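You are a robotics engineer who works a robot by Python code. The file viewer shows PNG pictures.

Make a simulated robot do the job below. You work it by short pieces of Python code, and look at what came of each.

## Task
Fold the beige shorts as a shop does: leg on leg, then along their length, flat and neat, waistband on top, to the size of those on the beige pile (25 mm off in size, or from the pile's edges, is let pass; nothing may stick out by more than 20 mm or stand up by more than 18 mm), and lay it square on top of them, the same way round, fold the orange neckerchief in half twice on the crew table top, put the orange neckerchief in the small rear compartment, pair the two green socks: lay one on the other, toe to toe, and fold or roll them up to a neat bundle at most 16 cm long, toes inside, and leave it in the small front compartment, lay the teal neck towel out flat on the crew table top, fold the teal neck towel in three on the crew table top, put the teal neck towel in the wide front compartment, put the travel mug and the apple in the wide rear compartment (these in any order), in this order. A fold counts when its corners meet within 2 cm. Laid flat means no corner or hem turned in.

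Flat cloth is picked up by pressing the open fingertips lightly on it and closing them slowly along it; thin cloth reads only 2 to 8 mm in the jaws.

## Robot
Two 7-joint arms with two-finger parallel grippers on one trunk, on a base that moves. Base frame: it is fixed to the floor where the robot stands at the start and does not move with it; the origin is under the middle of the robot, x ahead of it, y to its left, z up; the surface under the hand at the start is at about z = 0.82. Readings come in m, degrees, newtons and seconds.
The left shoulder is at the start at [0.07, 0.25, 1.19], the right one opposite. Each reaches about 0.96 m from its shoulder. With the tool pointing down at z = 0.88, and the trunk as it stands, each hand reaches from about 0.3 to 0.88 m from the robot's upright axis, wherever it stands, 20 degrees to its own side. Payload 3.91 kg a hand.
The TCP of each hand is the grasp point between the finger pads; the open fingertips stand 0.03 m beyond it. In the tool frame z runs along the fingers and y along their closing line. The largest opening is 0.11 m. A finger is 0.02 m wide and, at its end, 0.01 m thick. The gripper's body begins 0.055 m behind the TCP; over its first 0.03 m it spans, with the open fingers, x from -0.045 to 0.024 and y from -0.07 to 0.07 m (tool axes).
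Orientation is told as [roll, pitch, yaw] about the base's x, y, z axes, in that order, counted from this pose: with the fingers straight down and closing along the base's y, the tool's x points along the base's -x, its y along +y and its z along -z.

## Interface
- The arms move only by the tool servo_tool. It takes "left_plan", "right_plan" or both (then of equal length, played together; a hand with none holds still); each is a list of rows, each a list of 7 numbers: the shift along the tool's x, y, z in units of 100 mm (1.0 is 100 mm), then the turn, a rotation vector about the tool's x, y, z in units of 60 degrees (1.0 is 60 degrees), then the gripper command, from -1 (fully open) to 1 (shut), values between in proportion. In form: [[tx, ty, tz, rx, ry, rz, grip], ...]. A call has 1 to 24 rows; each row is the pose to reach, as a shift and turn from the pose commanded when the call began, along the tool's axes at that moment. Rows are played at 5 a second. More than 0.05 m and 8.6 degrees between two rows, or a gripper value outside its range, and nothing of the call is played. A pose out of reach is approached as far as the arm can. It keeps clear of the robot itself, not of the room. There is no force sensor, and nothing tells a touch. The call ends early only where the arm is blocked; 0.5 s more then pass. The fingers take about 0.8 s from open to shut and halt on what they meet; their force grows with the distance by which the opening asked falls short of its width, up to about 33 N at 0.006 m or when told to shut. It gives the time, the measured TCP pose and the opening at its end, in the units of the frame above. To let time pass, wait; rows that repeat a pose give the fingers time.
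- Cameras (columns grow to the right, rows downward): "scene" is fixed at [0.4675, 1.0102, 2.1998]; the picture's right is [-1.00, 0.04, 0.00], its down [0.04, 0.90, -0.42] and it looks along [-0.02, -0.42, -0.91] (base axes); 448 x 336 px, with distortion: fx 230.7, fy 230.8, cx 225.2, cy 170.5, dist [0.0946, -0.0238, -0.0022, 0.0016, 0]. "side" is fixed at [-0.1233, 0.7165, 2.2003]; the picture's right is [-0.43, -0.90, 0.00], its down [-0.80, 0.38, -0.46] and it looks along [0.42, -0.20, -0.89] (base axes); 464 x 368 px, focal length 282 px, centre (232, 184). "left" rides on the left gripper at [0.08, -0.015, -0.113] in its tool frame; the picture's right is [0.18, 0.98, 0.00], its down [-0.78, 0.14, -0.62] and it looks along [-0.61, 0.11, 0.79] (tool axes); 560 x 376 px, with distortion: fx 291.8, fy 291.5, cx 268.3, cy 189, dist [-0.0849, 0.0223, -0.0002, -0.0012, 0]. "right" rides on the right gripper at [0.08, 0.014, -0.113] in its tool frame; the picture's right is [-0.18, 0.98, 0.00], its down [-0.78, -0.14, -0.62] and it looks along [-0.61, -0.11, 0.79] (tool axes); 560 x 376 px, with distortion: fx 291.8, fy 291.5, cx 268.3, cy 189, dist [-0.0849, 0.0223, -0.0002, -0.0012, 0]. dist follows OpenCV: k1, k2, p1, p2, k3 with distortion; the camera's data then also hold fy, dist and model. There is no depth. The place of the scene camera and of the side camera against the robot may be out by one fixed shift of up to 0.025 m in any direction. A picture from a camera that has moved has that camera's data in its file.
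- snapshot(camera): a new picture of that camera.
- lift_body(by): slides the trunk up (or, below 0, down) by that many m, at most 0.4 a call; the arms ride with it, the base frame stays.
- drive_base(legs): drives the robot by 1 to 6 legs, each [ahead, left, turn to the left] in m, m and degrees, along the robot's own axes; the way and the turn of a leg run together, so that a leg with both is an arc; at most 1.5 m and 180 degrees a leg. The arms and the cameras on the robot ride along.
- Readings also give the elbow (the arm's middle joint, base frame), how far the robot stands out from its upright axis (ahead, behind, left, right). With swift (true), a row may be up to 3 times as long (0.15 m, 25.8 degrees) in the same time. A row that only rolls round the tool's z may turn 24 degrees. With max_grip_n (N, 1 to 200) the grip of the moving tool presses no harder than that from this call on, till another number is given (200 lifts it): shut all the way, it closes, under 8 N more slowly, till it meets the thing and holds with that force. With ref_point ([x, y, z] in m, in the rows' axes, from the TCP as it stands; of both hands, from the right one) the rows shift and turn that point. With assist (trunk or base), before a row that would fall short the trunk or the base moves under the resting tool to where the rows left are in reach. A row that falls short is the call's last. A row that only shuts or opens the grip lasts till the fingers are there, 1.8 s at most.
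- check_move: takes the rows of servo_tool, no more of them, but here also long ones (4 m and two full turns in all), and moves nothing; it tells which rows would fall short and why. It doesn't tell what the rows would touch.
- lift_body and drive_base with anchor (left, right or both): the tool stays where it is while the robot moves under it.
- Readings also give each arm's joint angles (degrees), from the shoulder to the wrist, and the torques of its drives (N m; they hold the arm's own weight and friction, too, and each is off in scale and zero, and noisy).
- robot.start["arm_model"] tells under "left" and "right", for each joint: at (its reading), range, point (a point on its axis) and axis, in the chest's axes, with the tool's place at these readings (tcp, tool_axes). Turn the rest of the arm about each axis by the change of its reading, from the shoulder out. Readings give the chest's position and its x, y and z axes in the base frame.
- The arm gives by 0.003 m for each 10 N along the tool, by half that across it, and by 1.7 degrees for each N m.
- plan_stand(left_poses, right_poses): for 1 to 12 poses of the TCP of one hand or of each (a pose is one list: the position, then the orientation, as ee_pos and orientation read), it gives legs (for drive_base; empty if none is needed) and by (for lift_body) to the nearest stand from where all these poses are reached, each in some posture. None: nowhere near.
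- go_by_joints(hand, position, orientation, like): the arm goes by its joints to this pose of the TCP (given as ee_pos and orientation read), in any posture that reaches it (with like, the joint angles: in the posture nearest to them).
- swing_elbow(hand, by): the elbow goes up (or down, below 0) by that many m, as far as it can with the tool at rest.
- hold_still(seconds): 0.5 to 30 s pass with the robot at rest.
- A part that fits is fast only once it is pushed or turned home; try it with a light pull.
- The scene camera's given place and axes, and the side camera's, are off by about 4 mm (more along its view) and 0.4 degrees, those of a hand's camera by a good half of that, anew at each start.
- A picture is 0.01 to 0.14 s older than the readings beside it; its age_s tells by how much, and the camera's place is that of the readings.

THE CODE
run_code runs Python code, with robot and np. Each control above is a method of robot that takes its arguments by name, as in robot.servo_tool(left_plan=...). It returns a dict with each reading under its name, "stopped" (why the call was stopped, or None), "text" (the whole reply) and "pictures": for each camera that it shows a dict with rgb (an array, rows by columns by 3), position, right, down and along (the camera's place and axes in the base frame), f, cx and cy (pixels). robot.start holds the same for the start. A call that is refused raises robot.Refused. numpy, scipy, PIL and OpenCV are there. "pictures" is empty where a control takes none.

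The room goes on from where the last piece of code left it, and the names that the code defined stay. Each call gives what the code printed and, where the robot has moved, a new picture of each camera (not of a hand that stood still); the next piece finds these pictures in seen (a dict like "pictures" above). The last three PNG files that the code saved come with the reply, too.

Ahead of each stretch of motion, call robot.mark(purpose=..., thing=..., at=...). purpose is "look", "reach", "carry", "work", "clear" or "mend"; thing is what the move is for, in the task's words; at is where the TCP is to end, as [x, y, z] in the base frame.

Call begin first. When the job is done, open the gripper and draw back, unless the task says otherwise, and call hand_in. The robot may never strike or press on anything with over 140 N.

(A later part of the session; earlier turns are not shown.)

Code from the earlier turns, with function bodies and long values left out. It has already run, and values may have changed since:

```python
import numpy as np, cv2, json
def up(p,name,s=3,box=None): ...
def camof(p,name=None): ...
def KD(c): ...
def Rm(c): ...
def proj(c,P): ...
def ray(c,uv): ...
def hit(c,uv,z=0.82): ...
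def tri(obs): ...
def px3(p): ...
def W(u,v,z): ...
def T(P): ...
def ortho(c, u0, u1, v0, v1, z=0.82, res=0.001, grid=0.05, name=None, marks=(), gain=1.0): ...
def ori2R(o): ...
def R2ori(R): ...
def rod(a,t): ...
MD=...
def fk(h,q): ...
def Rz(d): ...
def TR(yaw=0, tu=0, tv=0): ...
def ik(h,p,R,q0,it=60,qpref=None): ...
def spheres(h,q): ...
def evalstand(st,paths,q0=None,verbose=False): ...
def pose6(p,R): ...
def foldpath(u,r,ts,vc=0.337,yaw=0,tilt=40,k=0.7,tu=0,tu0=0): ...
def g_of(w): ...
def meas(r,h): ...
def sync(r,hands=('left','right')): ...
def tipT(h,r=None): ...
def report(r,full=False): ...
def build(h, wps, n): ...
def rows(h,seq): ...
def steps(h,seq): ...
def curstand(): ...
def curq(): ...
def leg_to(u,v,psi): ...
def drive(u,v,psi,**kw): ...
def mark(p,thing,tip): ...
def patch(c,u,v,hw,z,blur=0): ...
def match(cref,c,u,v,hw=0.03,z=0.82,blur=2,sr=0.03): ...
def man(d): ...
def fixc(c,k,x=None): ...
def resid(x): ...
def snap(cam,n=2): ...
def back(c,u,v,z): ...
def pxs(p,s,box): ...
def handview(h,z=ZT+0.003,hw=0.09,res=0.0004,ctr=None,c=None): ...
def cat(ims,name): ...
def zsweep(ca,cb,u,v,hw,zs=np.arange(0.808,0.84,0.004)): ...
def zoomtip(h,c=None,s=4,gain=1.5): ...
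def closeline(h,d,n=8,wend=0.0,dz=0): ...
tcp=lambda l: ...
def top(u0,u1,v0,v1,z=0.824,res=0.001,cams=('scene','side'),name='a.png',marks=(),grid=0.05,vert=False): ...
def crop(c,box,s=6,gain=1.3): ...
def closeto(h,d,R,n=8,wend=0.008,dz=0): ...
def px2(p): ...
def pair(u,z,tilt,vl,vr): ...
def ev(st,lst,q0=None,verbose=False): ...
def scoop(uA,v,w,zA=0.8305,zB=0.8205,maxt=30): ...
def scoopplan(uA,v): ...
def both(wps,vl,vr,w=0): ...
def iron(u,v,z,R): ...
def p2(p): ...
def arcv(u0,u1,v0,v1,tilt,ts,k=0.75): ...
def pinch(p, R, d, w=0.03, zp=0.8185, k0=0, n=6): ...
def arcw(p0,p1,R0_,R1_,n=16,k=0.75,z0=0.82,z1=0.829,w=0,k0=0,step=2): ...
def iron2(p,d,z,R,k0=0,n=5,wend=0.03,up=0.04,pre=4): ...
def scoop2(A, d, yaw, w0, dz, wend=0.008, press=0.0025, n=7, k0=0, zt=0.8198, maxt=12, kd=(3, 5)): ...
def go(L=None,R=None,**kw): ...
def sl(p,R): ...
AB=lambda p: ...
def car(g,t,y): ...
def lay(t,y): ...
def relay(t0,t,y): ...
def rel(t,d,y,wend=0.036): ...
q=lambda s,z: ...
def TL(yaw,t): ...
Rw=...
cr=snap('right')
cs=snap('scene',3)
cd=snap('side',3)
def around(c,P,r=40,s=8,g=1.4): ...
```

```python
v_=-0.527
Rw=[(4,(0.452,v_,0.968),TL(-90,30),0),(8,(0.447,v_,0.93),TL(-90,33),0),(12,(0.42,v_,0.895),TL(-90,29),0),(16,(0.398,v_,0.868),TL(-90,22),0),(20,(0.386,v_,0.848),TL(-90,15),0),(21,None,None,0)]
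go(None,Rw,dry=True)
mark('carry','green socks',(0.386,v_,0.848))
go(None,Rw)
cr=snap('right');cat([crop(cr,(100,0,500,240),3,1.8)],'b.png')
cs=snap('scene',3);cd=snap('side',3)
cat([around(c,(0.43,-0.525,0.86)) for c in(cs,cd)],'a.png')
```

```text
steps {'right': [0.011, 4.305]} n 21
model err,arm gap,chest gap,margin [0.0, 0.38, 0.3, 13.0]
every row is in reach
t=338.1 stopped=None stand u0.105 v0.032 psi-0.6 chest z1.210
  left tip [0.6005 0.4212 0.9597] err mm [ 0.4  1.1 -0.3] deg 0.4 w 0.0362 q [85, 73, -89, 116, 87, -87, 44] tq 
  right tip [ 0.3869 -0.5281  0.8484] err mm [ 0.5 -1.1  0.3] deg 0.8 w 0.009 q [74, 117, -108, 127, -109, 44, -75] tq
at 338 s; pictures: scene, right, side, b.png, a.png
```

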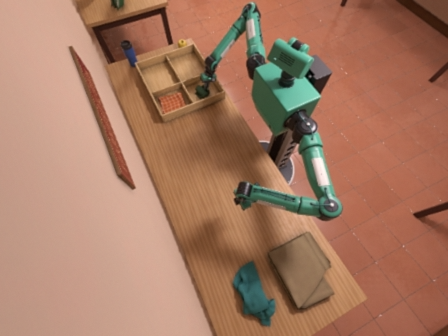

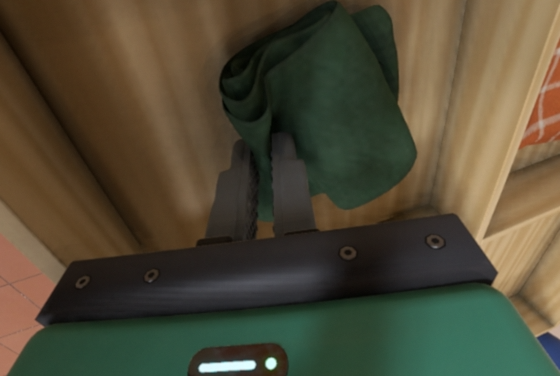

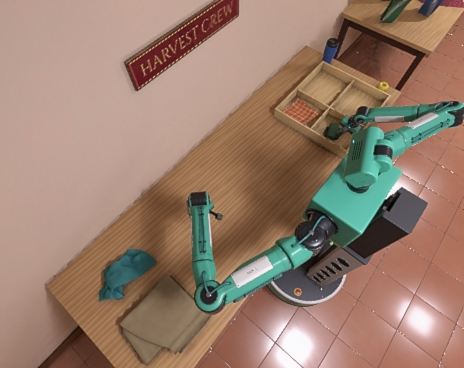

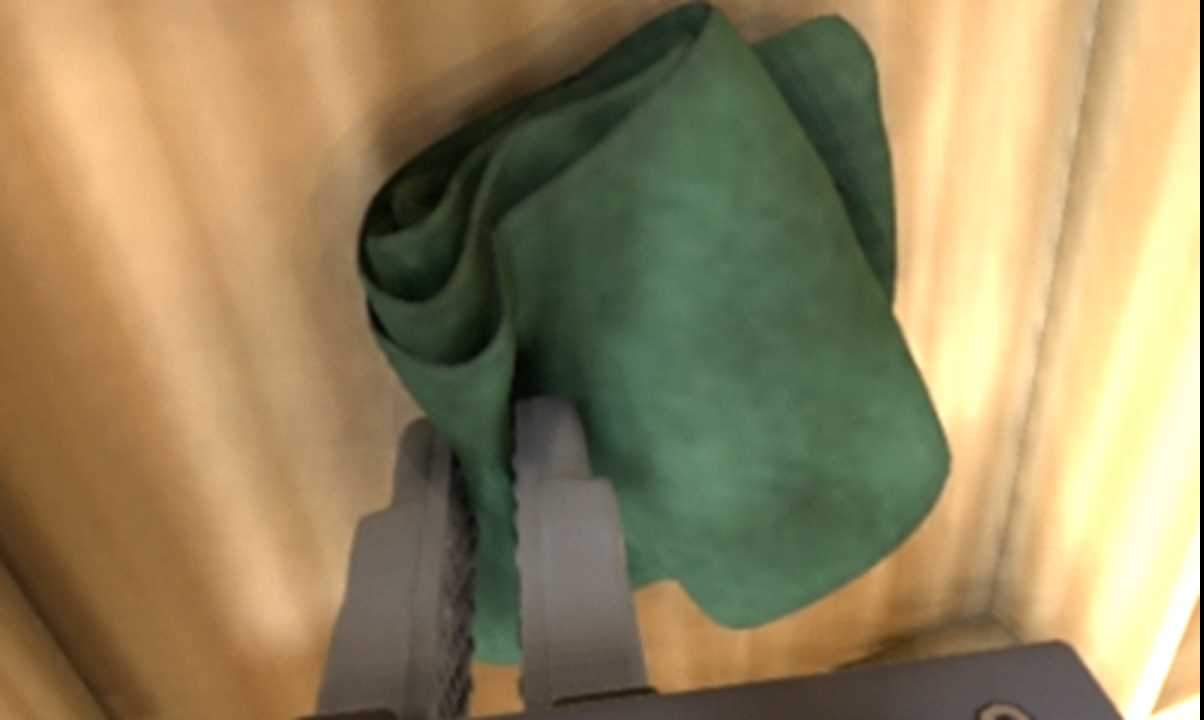

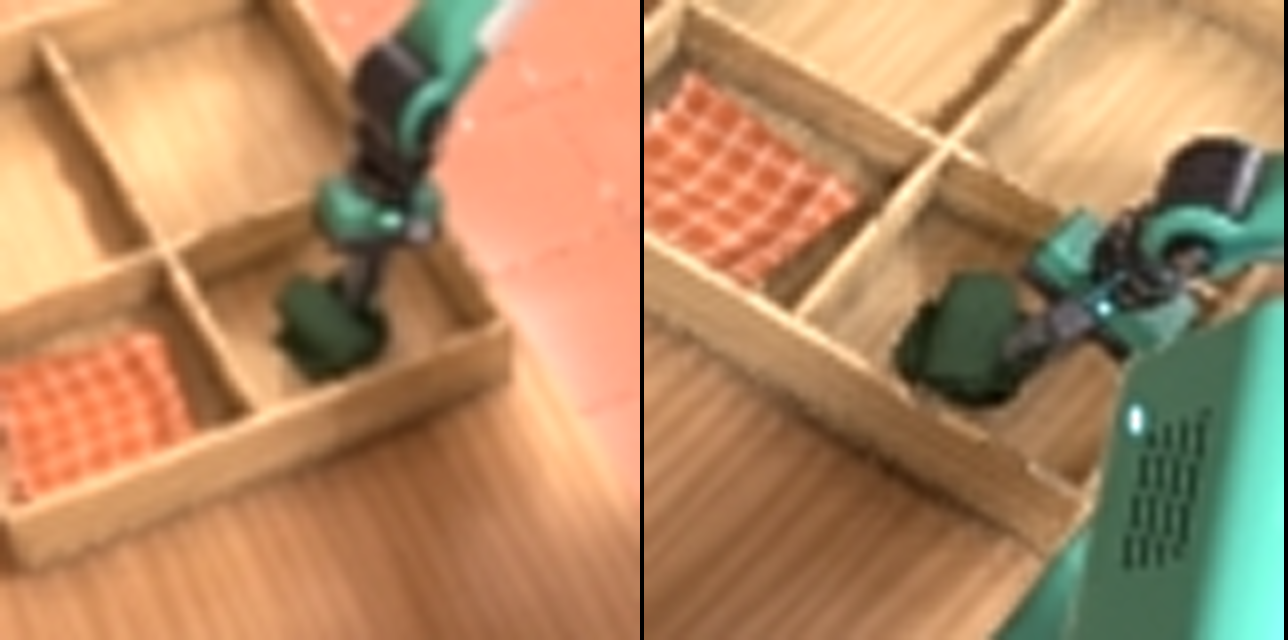

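```python
Rw=[(2,(0.381,v_,0.849),TL(-90,10),0.02),(5,(0.368,v_,0.851),TL(-90,2),0.046),(8,(0.360,v_,0.864),TL(-90,0),0.046),(12,(0.368,v_,0.905),TL(-90,0),0.05),(15,(0.40,v_+0.005,0.935),TL(-90,0),0.06)]
mark('clear','green socks',(0.40,v_,0.935))
go(None,Rw)
cr=snap('right');cat([ortho(cr,0.29,0.54,-0.65,-0.42,z=0.85,res=0.0004,grid=0.02,gain=1.3),crop(cr,(130,0,430,200),3,1.6)],'b.png')
cs=snap('scene',3);cd=snap('side',3)
cat([around(c,(0.43,-0.525,0.86)) for c in(cs,cd)],'a.png')
```

```text
t=341.7 stopped=None stand u0.105 v0.032 psi-0.6 chest z1.211
  left tip [0.6005 0.4206 0.96  ] err mm [0.4 0.5 0. ] deg 0.4 w 0.0362 q [85, 73, -89, 116, 87, -87, 44] tq 
  right tip [ 0.3994 -0.5235  0.9341] err mm [-0.5 -1.7 -0.9] deg 0.5 w 0.0601 q [75, 112, -89, 126, -93, 76, -76] tq
at 342 s; pictures: scene, right, side, b.png, a.png
```

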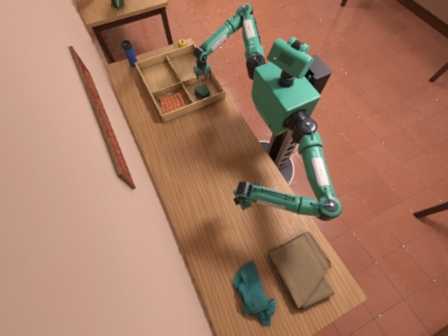

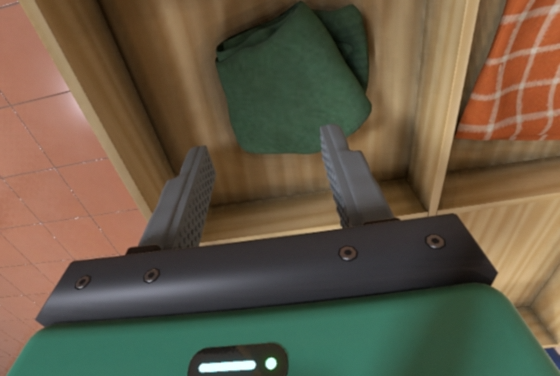

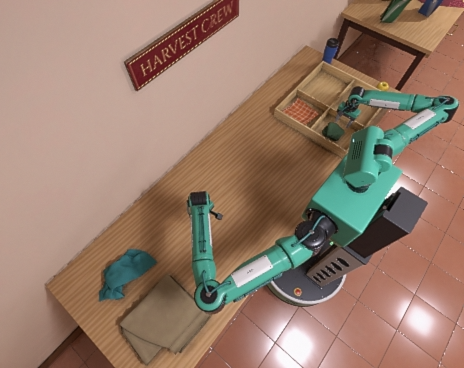

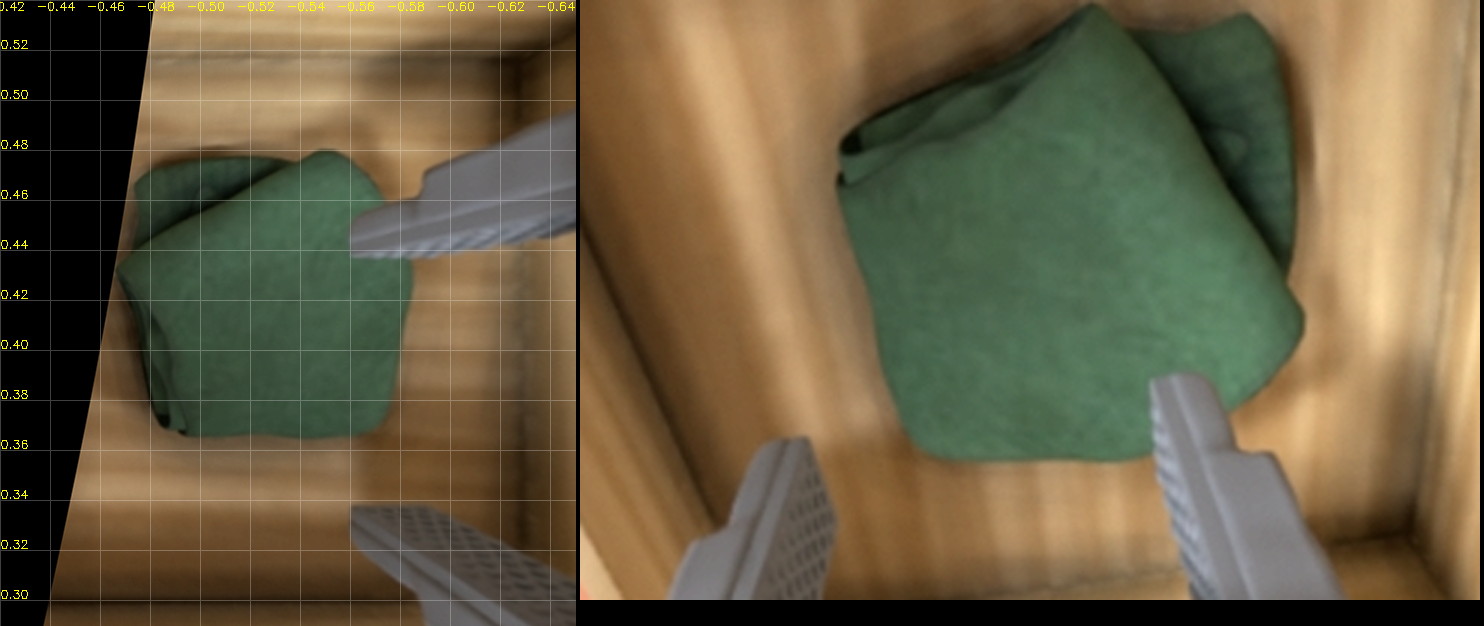

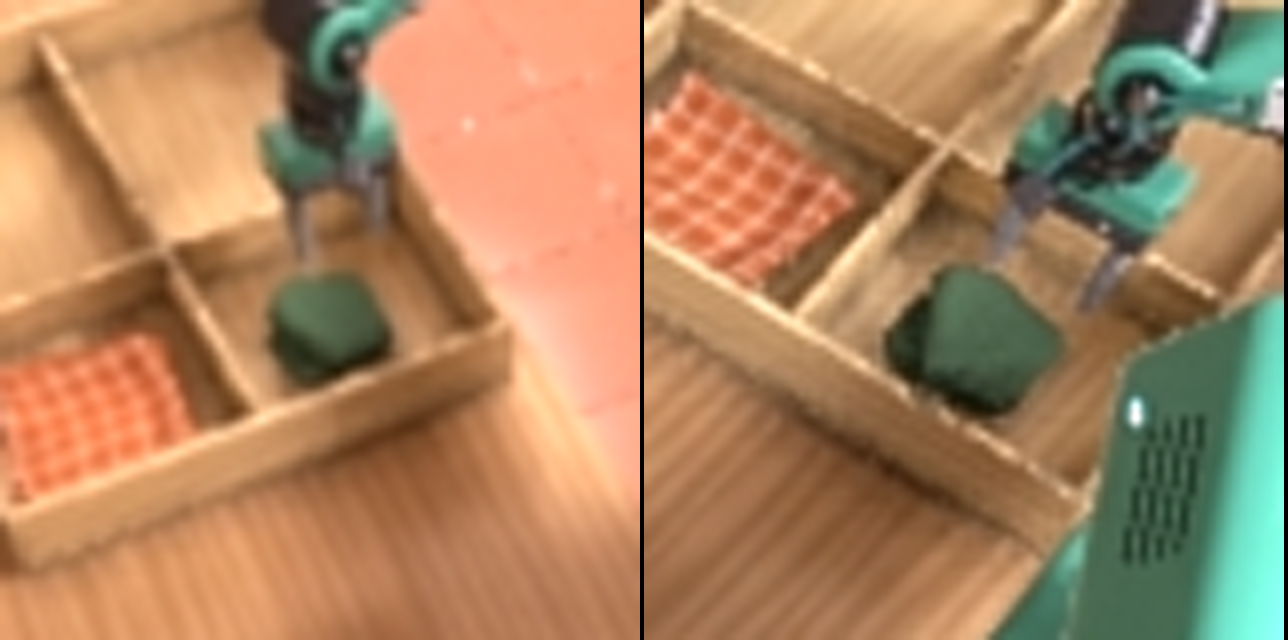

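```python
cr=snap('right',6)
im=cr['rgb'][0:120,280:390].astype(float);im=np.clip((im/255)**0.6*255*1.5-20,0,255).astype(np.uint8)
cat([cv2.resize(im,None,fx=8,fy=8,interpolation=cv2.INTER_CUBIC)],'a.png')
```

```text
at 342 s; pictures: a.png
```

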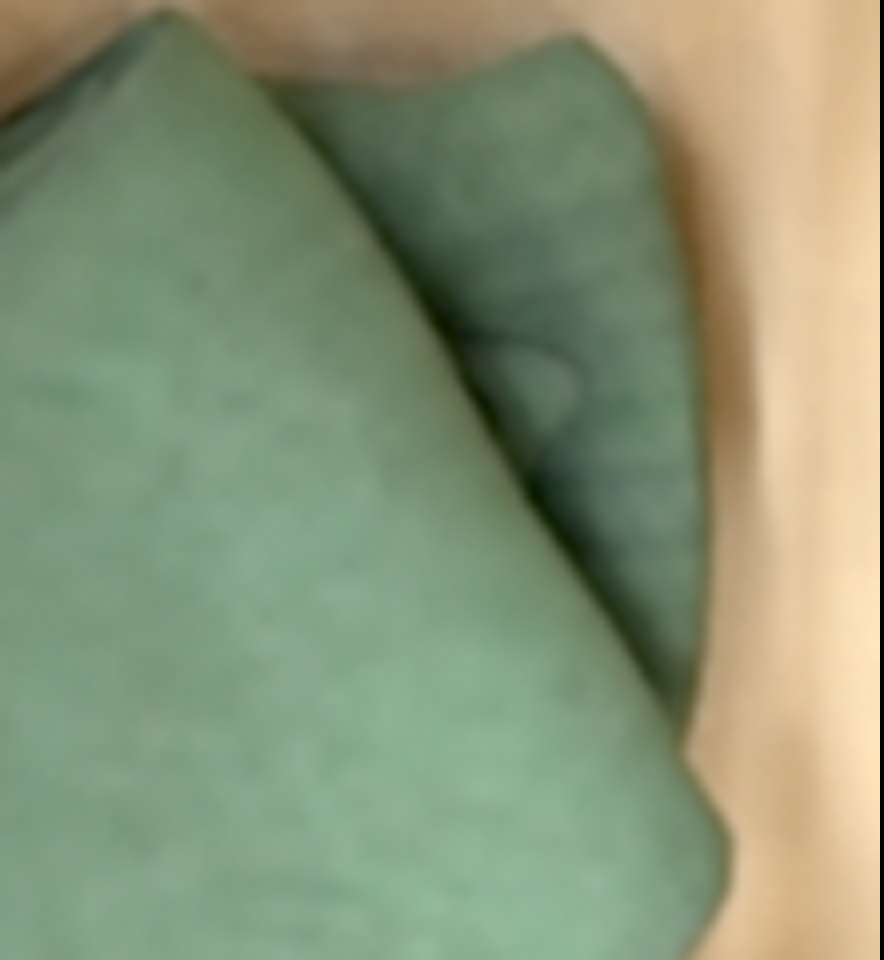

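```python
c1=cr
Rw=[(7,(0.46,-0.525,0.915),TL(-64,0),0.046)]
mark('mend','green socks',(0.46,-0.525,0.915))
go(None,Rw)
c2=snap('right',4)
def gam(c,box,s,g=1.5):
    im=c['rgb'][box[1]:box[3],box[0]:box[2]].astype(float);im=np.clip((im/255)**0.6*255*g-20,0,255).astype(np.uint8)
    return cv2.resize(im,None,fx=s,fy=s,interpolation=cv2.INTER_CUBIC)
cat([gam(c2,(90,0,330,200),5)],'a.png')
cat([ortho(c,0.35,0.51,-0.60,-0.45,z=0.855,res=0.00025,grid=0.02,gain=1.7) for c in(c1,c2)],'b.png')
print(T(c1['position']),T(c2['position']))
```

```text
t=343.5 stopped=None stand u0.105 v0.032 psi-0.6 chest z1.211
  left tip [0.6005 0.4206 0.9601] err mm [0.4 0.5 0.1] deg 0.4 w 0.0362 q [85, 73, -89, 116, 87, -87, 44] tq 
  right tip [ 0.4598 -0.5272  0.9143] err mm [-0.2 -2.4 -0.7] deg 0.4 w 0.0462 q [73, 102, -88, 118, -94, 75, -100] tq 
[ 0.4137 -0.4474  1.0746] [ 0.4379 -0.452   1.0572]
at 343 s; pictures: scene, right, side, a.png, b.png
```

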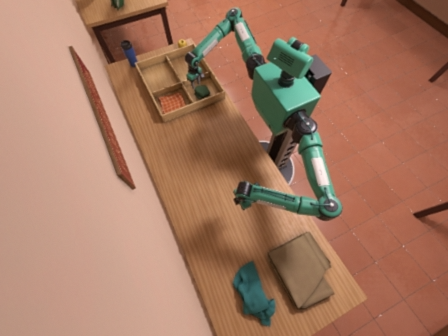

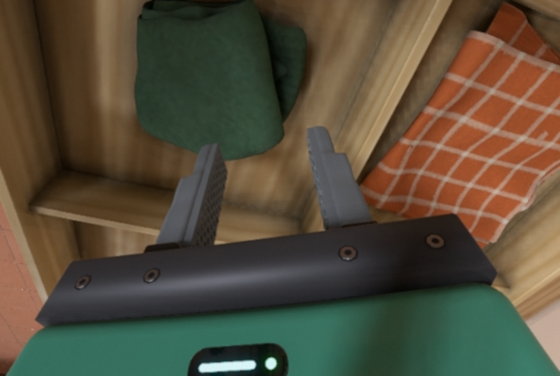

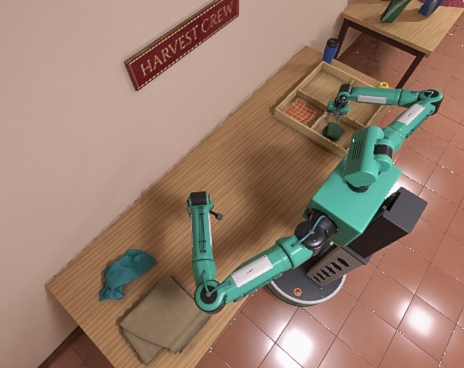

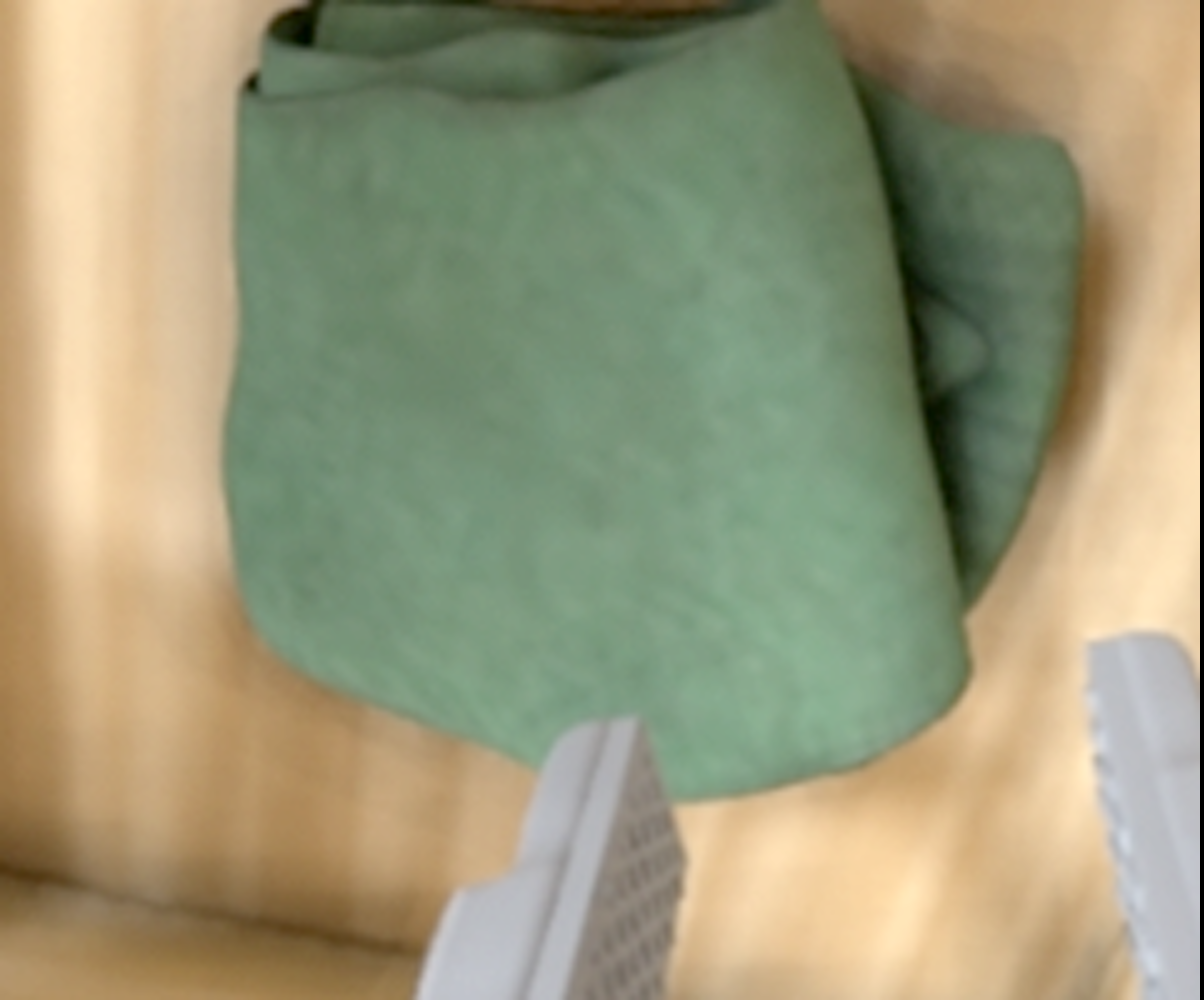

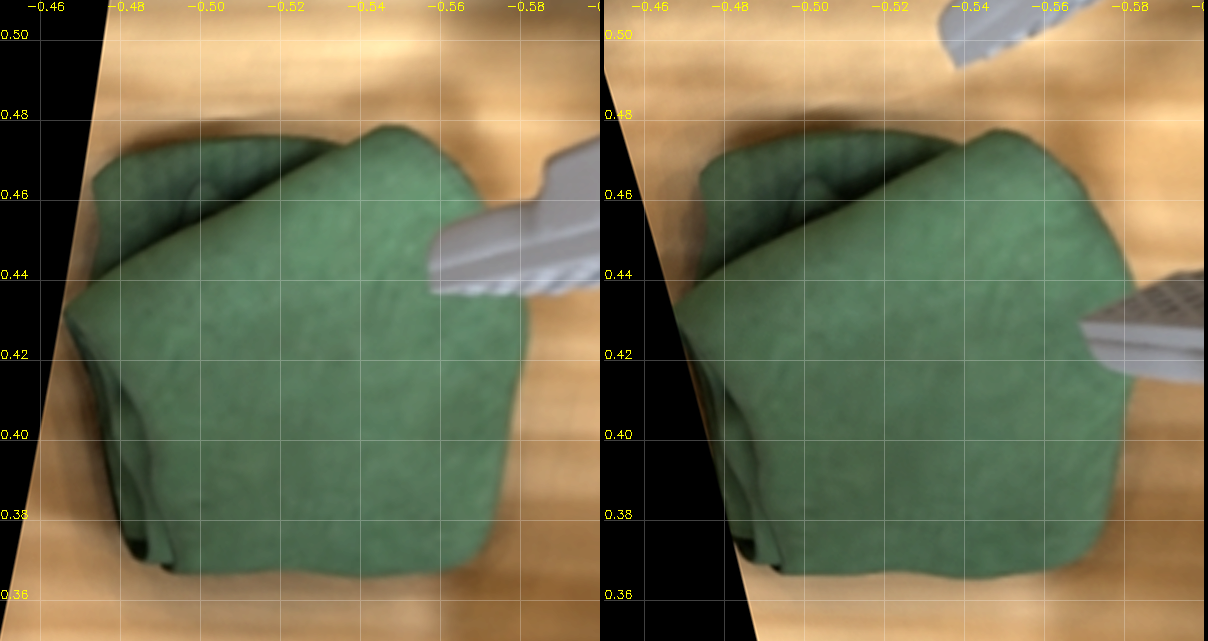

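```python
n_=np.array([0.883,0.469]);c0=np.array([0.466,-0.524])-n_*0.012+[0,0.002]
R_=TL(-62,0);z_=0.8495
Rw=[(4,(*c0,0.872),R_,0.041),(7,(*c0,z_),R_,0.041)]+[(7+i,(*c0,z_),R_,0.041*(1-i/6)) for i in range(1,7)]+[(14,None,None,0),(17,(*(c0+[0.004,0]),0.863),R_,0)]
mark('mend','green socks',(*c0,z_))
go(None,Rw)
c3=snap('right',3);cat([gam(c3,(120,0,400,220),4)],'a.png')
```

```text
t=353.3 stopped=None stand u0.105 v0.032 psi-0.6 chest z1.211
  left tip [0.6005 0.4207 0.9602] err mm [0.5 0.6 0.2] deg 0.4 w 0.0362 q [85, 73, -89, 116, 87, -87, 44] tq 
  right tip [ 0.4603 -0.5287  0.8611] err mm [ 0.8 -1.2 -1.9] deg 0.3 w 0.007 q [71, 100, -95, 116, -98, 67, -101] tq
at 353 s; pictures: scene, right, side, a.png
```

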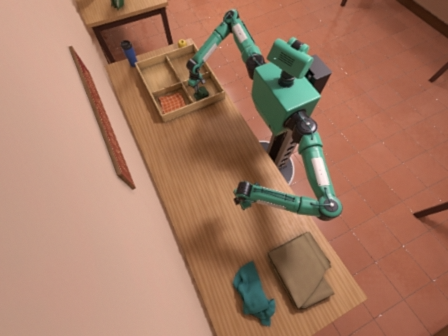

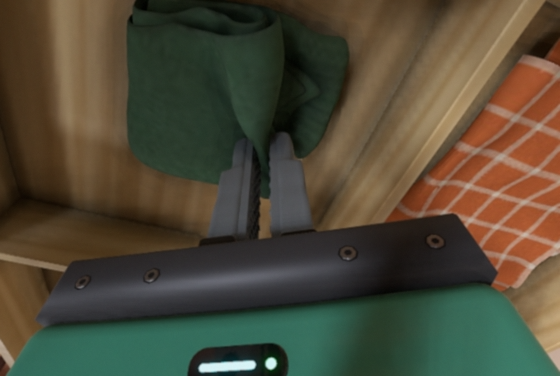

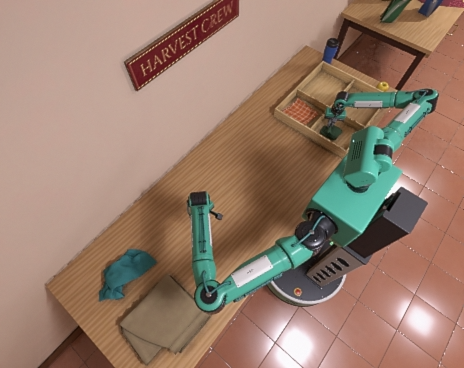

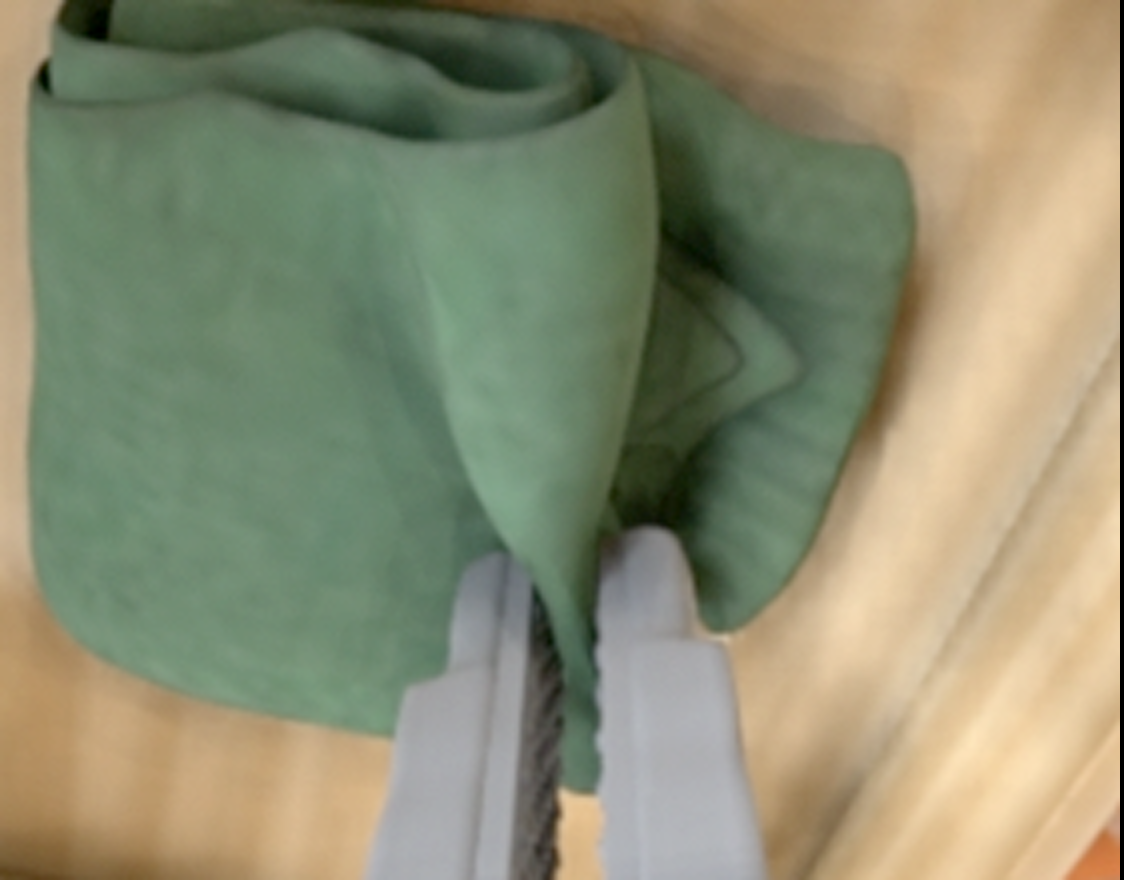

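```python
Rw=[(4,(0.472,-0.523,0.864),TL(-75,-3),0),(8,(0.486,-0.520,0.860),TL(-87,-6),0),(10,(0.486,-0.520,0.856),TL(-87,-6),0),(11,None,None,0)]
mark('mend','green socks',(0.486,-0.52,0.856))
go(None,Rw)
c3=snap('right',3);cat([gam(c3,(100,0,400,220),3),ortho(c3,0.35,0.53,-0.60,-0.45,z=0.85,res=0.00028,grid=0.02,gain=1.7)],'a.png')
```

```text
t=355.6 stopped=None stand u0.105 v0.032 psi-0.6 chest z1.211
  left tip [0.6005 0.4206 0.9601] err mm [0.4 0.5 0.1] deg 0.4 w 0.0362 q [85, 73, -89, 116, 87, -87, 44] tq 
  right tip [ 0.485  -0.5215  0.8552] err mm [-1.  -1.6 -0.8] deg 0.2 w 0.0074 q [70, 92, -92, 111, -96, 75, -74] tq
at 356 s; pictures: scene, right, side, a.png
```

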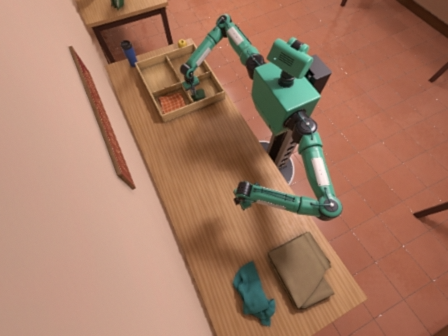

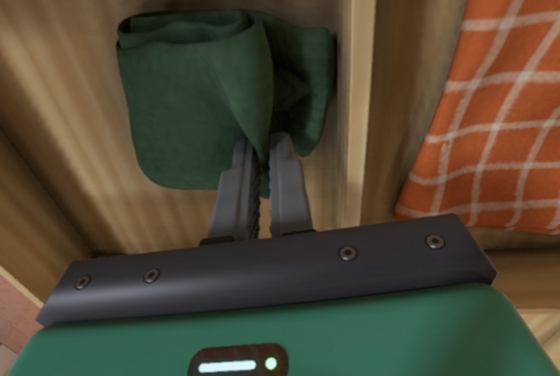

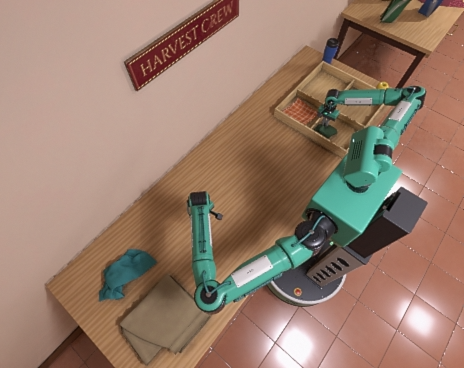

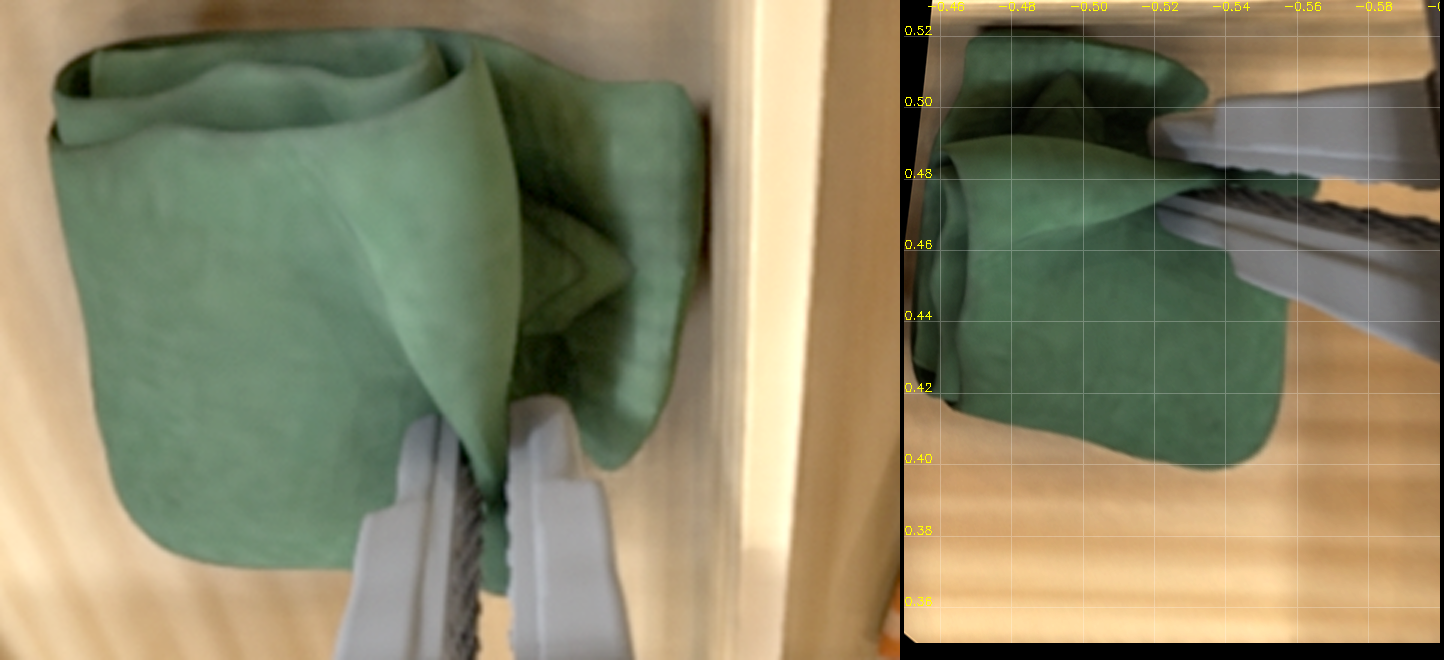

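```python
Rw=[(4,(0.495,-0.520,0.862),TL(-88,6),0),(9,(0.510,-0.519,0.859),TL(-90,16),0),(11,None,None,0)]
mark('mend','green socks',(0.51,-0.519,0.859))
go(None,Rw)
c3=snap('right',3);cat([gam(c3,(100,0,400,220),3),ortho(c3,0.37,0.55,-0.60,-0.45,z=0.85,res=0.00028,grid=0.02,gain=1.7)],'a.png')
```

```text
t=358.2 stopped=None stand u0.105 v0.032 psi-0.6 chest z1.211
  left tip [0.6006 0.4205 0.96  ] err mm [0.5 0.4 0. ] deg 0.4 w 0.0362 q [85, 73, -89, 116, 87, -87, 44] tq 
  right tip [ 0.5086 -0.5185  0.8587] err mm [-1.3  0.5 -0.2] deg 0.4 w 0.0073 q [69, 100, -95, 118, -106, 51, -67] tq
at 358 s; pictures: scene, right, side, a.png
```

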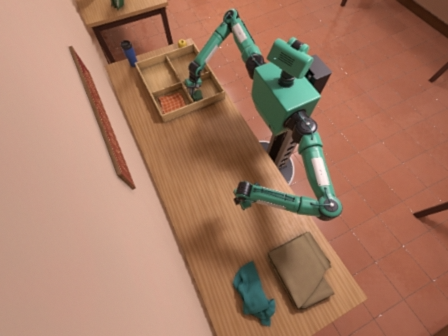

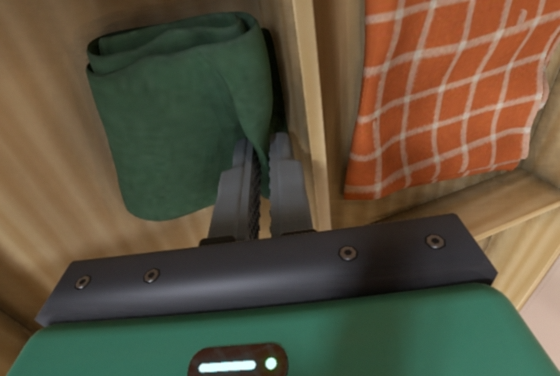

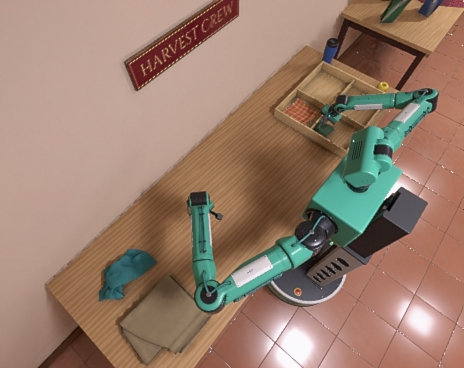

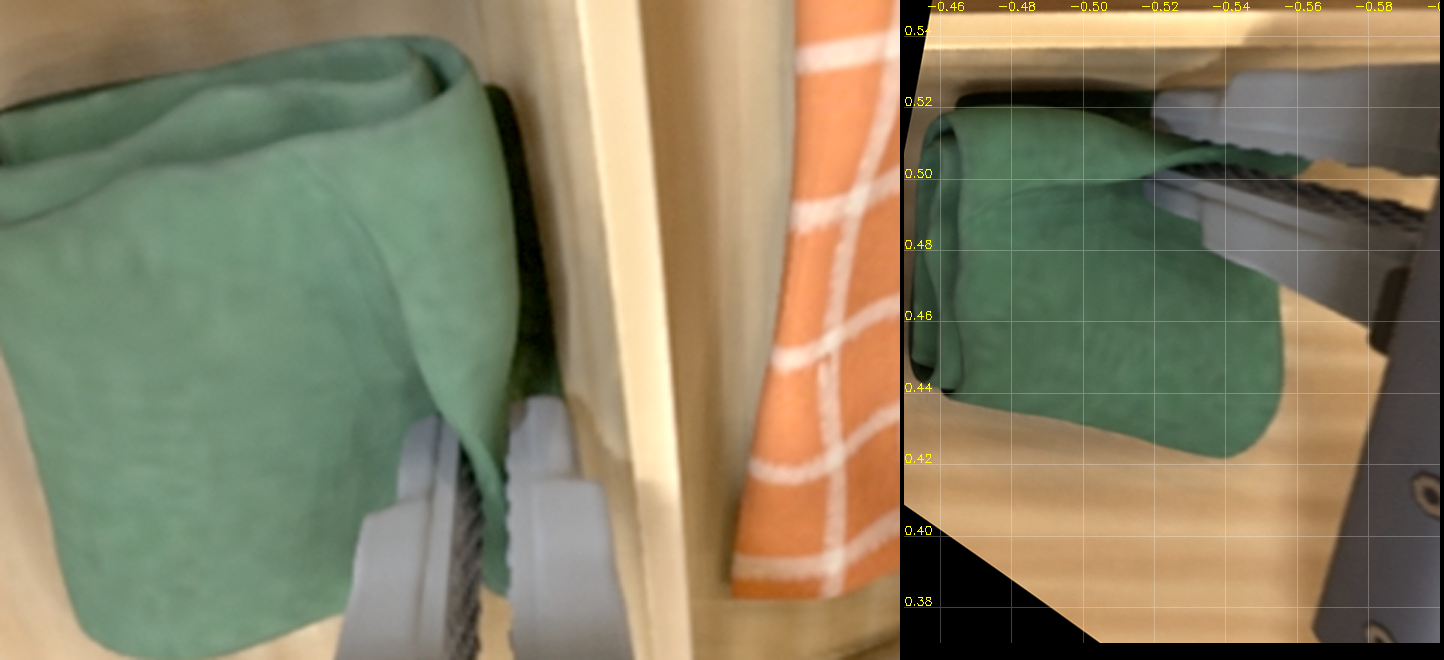

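```python
Rw=[(4,(0.485,-0.52,0.90),TL(-90,8),0),(9,(0.44,-0.515,0.98),TL(-90,0),0),(14,(0.44,-0.50,1.09),TL(-90,0),0),(19,(0.56,-0.37,1.115),TL(-90,5),0),(24,(0.68,-0.26,1.06),TL(-90,10),0),(26,None,None,0)]
go(None,Rw,dry=True)
mark('mend','green socks',(0.68,-0.26,1.06))
go(None,Rw)
c3=snap('right',3);cs=snap('scene',3);cd=snap('side',3)
cat([around(c,(0.68,-0.26,0.96)) for c in(cs,cd)],'a.png')
```

```text
steps {'right': [0.045, 2.366]} n 26
model err,arm gap,chest gap,margin [0.0, 0.38, 0.304, 9.0]
every row is in reach
t=364.9 stopped=None stand u0.105 v0.032 psi-0.6 chest z1.212
  left tip [0.6003 0.4211 0.9594] err mm [ 0.2  1.  -0.6] deg 0.4 w 0.0362 q [85, 73, -89, 116, 87, -87, 44] tq 
  right tip [ 0.6795 -0.2637  1.0573] err mm [-0.6 -3.7 -2.7] deg 0.2 w 0.0073 q [83, 57, -71, 111, -97, 97, -38] tq
at 365 s; pictures: scene, right, side, a.png
```

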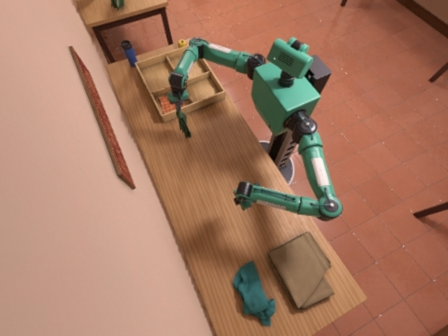

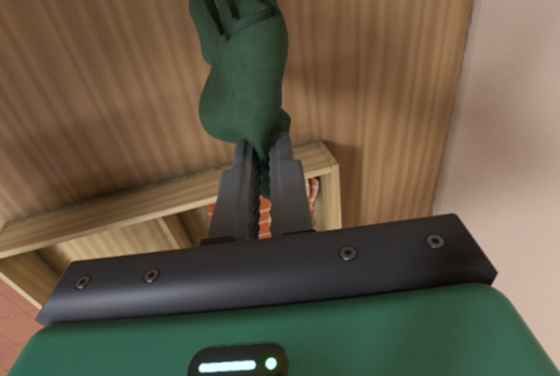

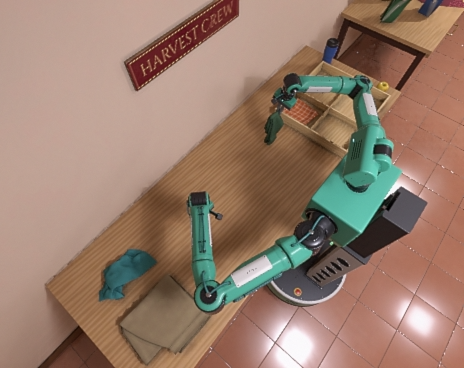

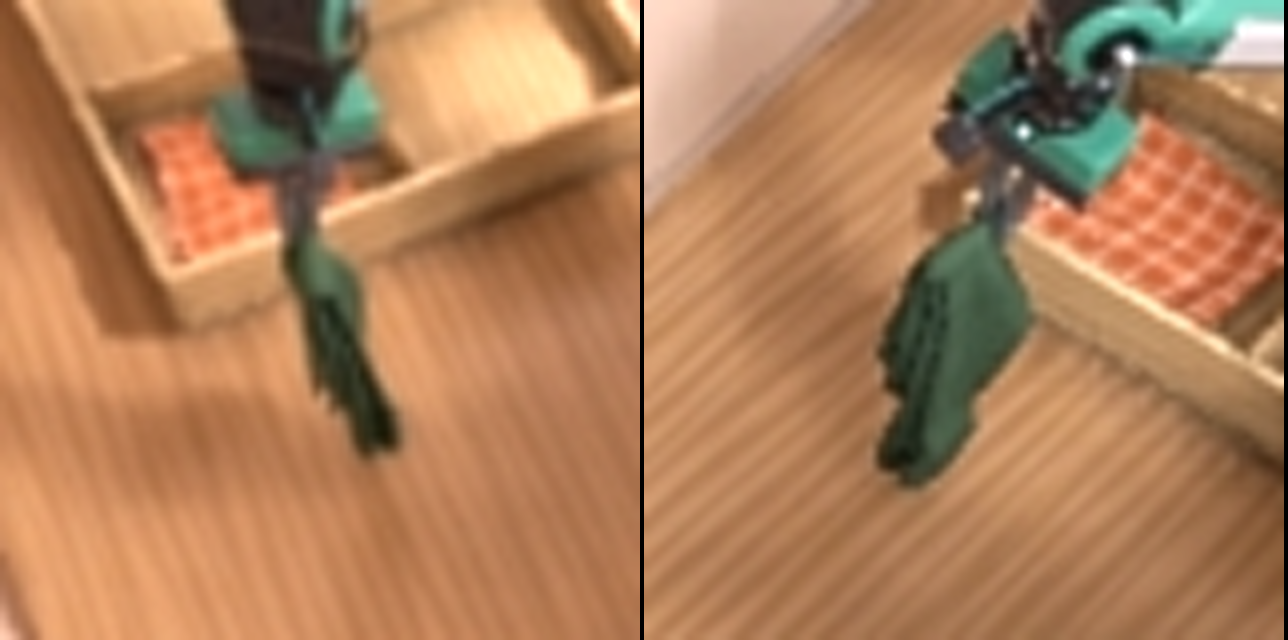

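```python
v_=-0.25
Rw=[(3,(0.735,v_,1.05),TL(-90,22),0),(5,(0.715,v_,1.025),TL(-90,28),0),(8,(0.645,v_,0.985),TL(-90,30),0),(11,(0.585,v_,0.93),TL(-90,30),0),(14,(0.545,v_,0.875),TL(-90,28),0),(17,(0.525,v_,0.842),TL(-90,24),0),(18,None,None,0)]
go(None,Rw,dry=True)
mark('mend','green socks',(0.525,v_,0.842))
go(None,Rw)
c3=snap('right',3)
cat([ortho(c3,0.48,0.78,-0.34,-0.16,z=0.828,res=0.0004,grid=0.02,gain=1.5)],'b.png')
top(0.45,0.8,-0.38,-0.12,z=0.828,res=0.0005,name='a.png')
```

```text
steps {'right': [0.029, 4.614]} n 18
model err,arm gap,chest gap,margin [0.0, 0.38, 0.175, 5.0]
every row is in reach
t=369.2 stopped=None stand u0.105 v0.032 psi-0.6 chest z1.214
  left tip [0.6002 0.421  0.9594] err mm [ 0.2  0.9 -0.6] deg 0.4 w 0.0362 q [85, 73, -89, 116, 87, -87, 44] tq 
  right tip [ 0.525  -0.2532  0.8414] err mm [-0.1 -3.2 -0.6] deg 0.2 w 0.0073 q [54, 71, -87, 138, -146, 72, -14] tq
at 369 s; pictures: scene, right, side, b.png, a.png
```

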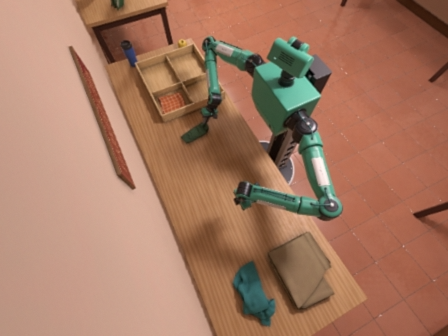

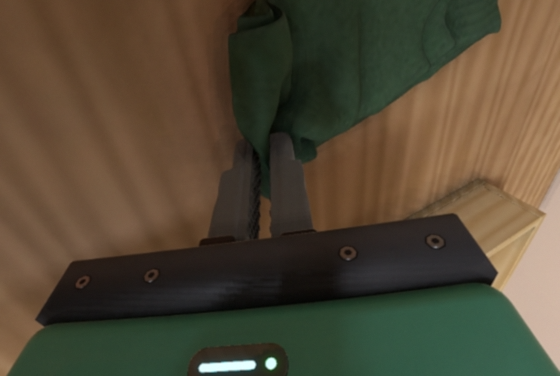

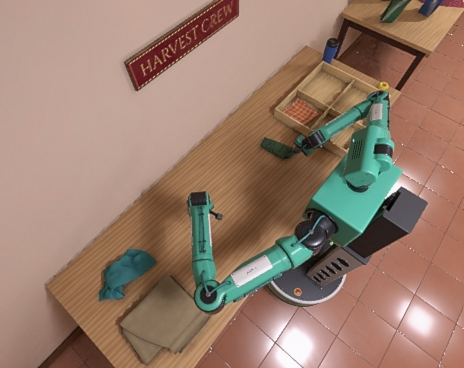

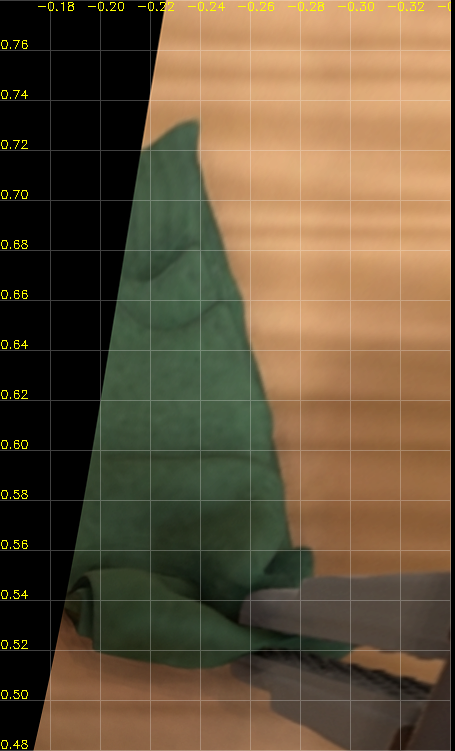

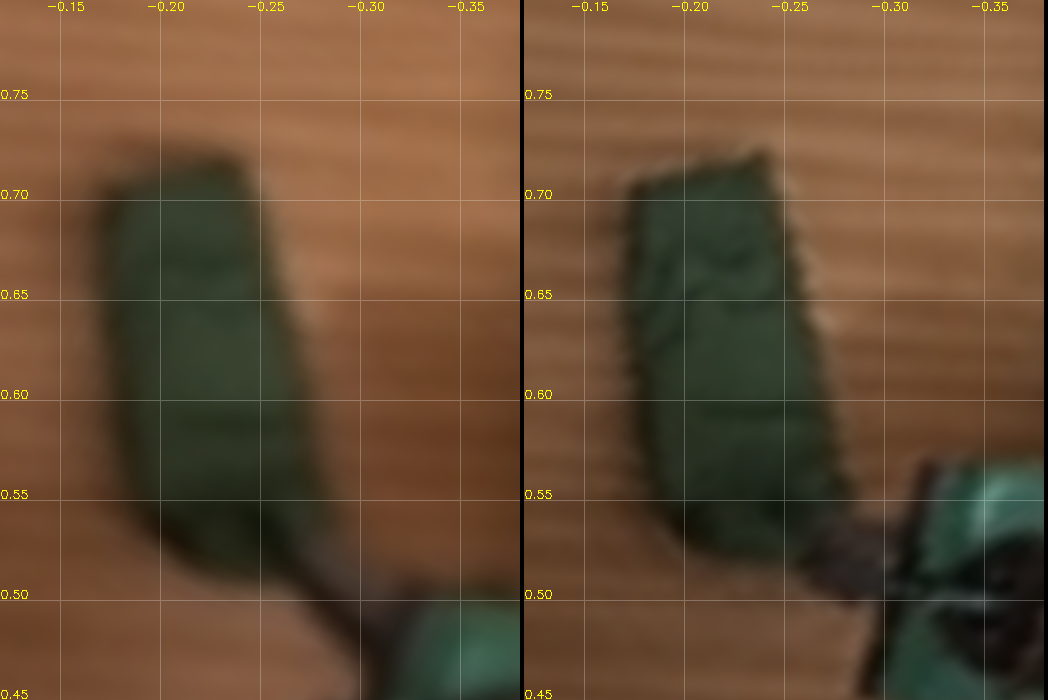

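```python
Rw=[(2,(0.520,v_,0.841),TL(-90,17),0.018),(5,(0.508,v_,0.840),TL(-90,4),0.044),(8,(0.49,v_,0.842),TL(-90,0),0.044),(10,(0.478,v_,0.852),TL(-90,0),0.044),(14,(0.51,v_,0.90),TL(-85,0),0.05),(18,(0.575,v_-0.008,0.92),TL(-82,0),0.056)]
go(None,Rw,dry=True)
mark('clear','green socks',(0.575,v_,0.92))
go(None,Rw)
c3=snap('right',3)
cat([ortho(c3,0.46,0.76,-0.33,-0.14,z=0.83,res=0.0004,grid=0.02,gain=1.6),gam(c3,(100,0,460,200),3)],'b.png')
top(0.45,0.8,-0.38,-0.12,z=0.83,res=0.0005,name='a.png')
```

```text
steps {'right': [0.02, 4.952]} n 18
model err,arm gap,chest gap,margin [0.0, 0.38, 0.182, 7.0]
every row is in reach
t=373.8 stopped=None stand u0.105 v0.032 psi-0.6 chest z1.211
  left tip [0.6002 0.4211 0.9594] err mm [ 0.1  1.  -0.6] deg 0.4 w 0.0362 q [85, 73, -89, 116, 87, -87, 44] tq 
  right tip [ 0.5739 -0.2609  0.9186] err mm [-1.2 -3.1 -1.4] deg 0.3 w 0.0564 q [71, 63, -80, 123, -101, 89, -40] tq
at 374 s; pictures: scene, right, side, b.png, a.png
```

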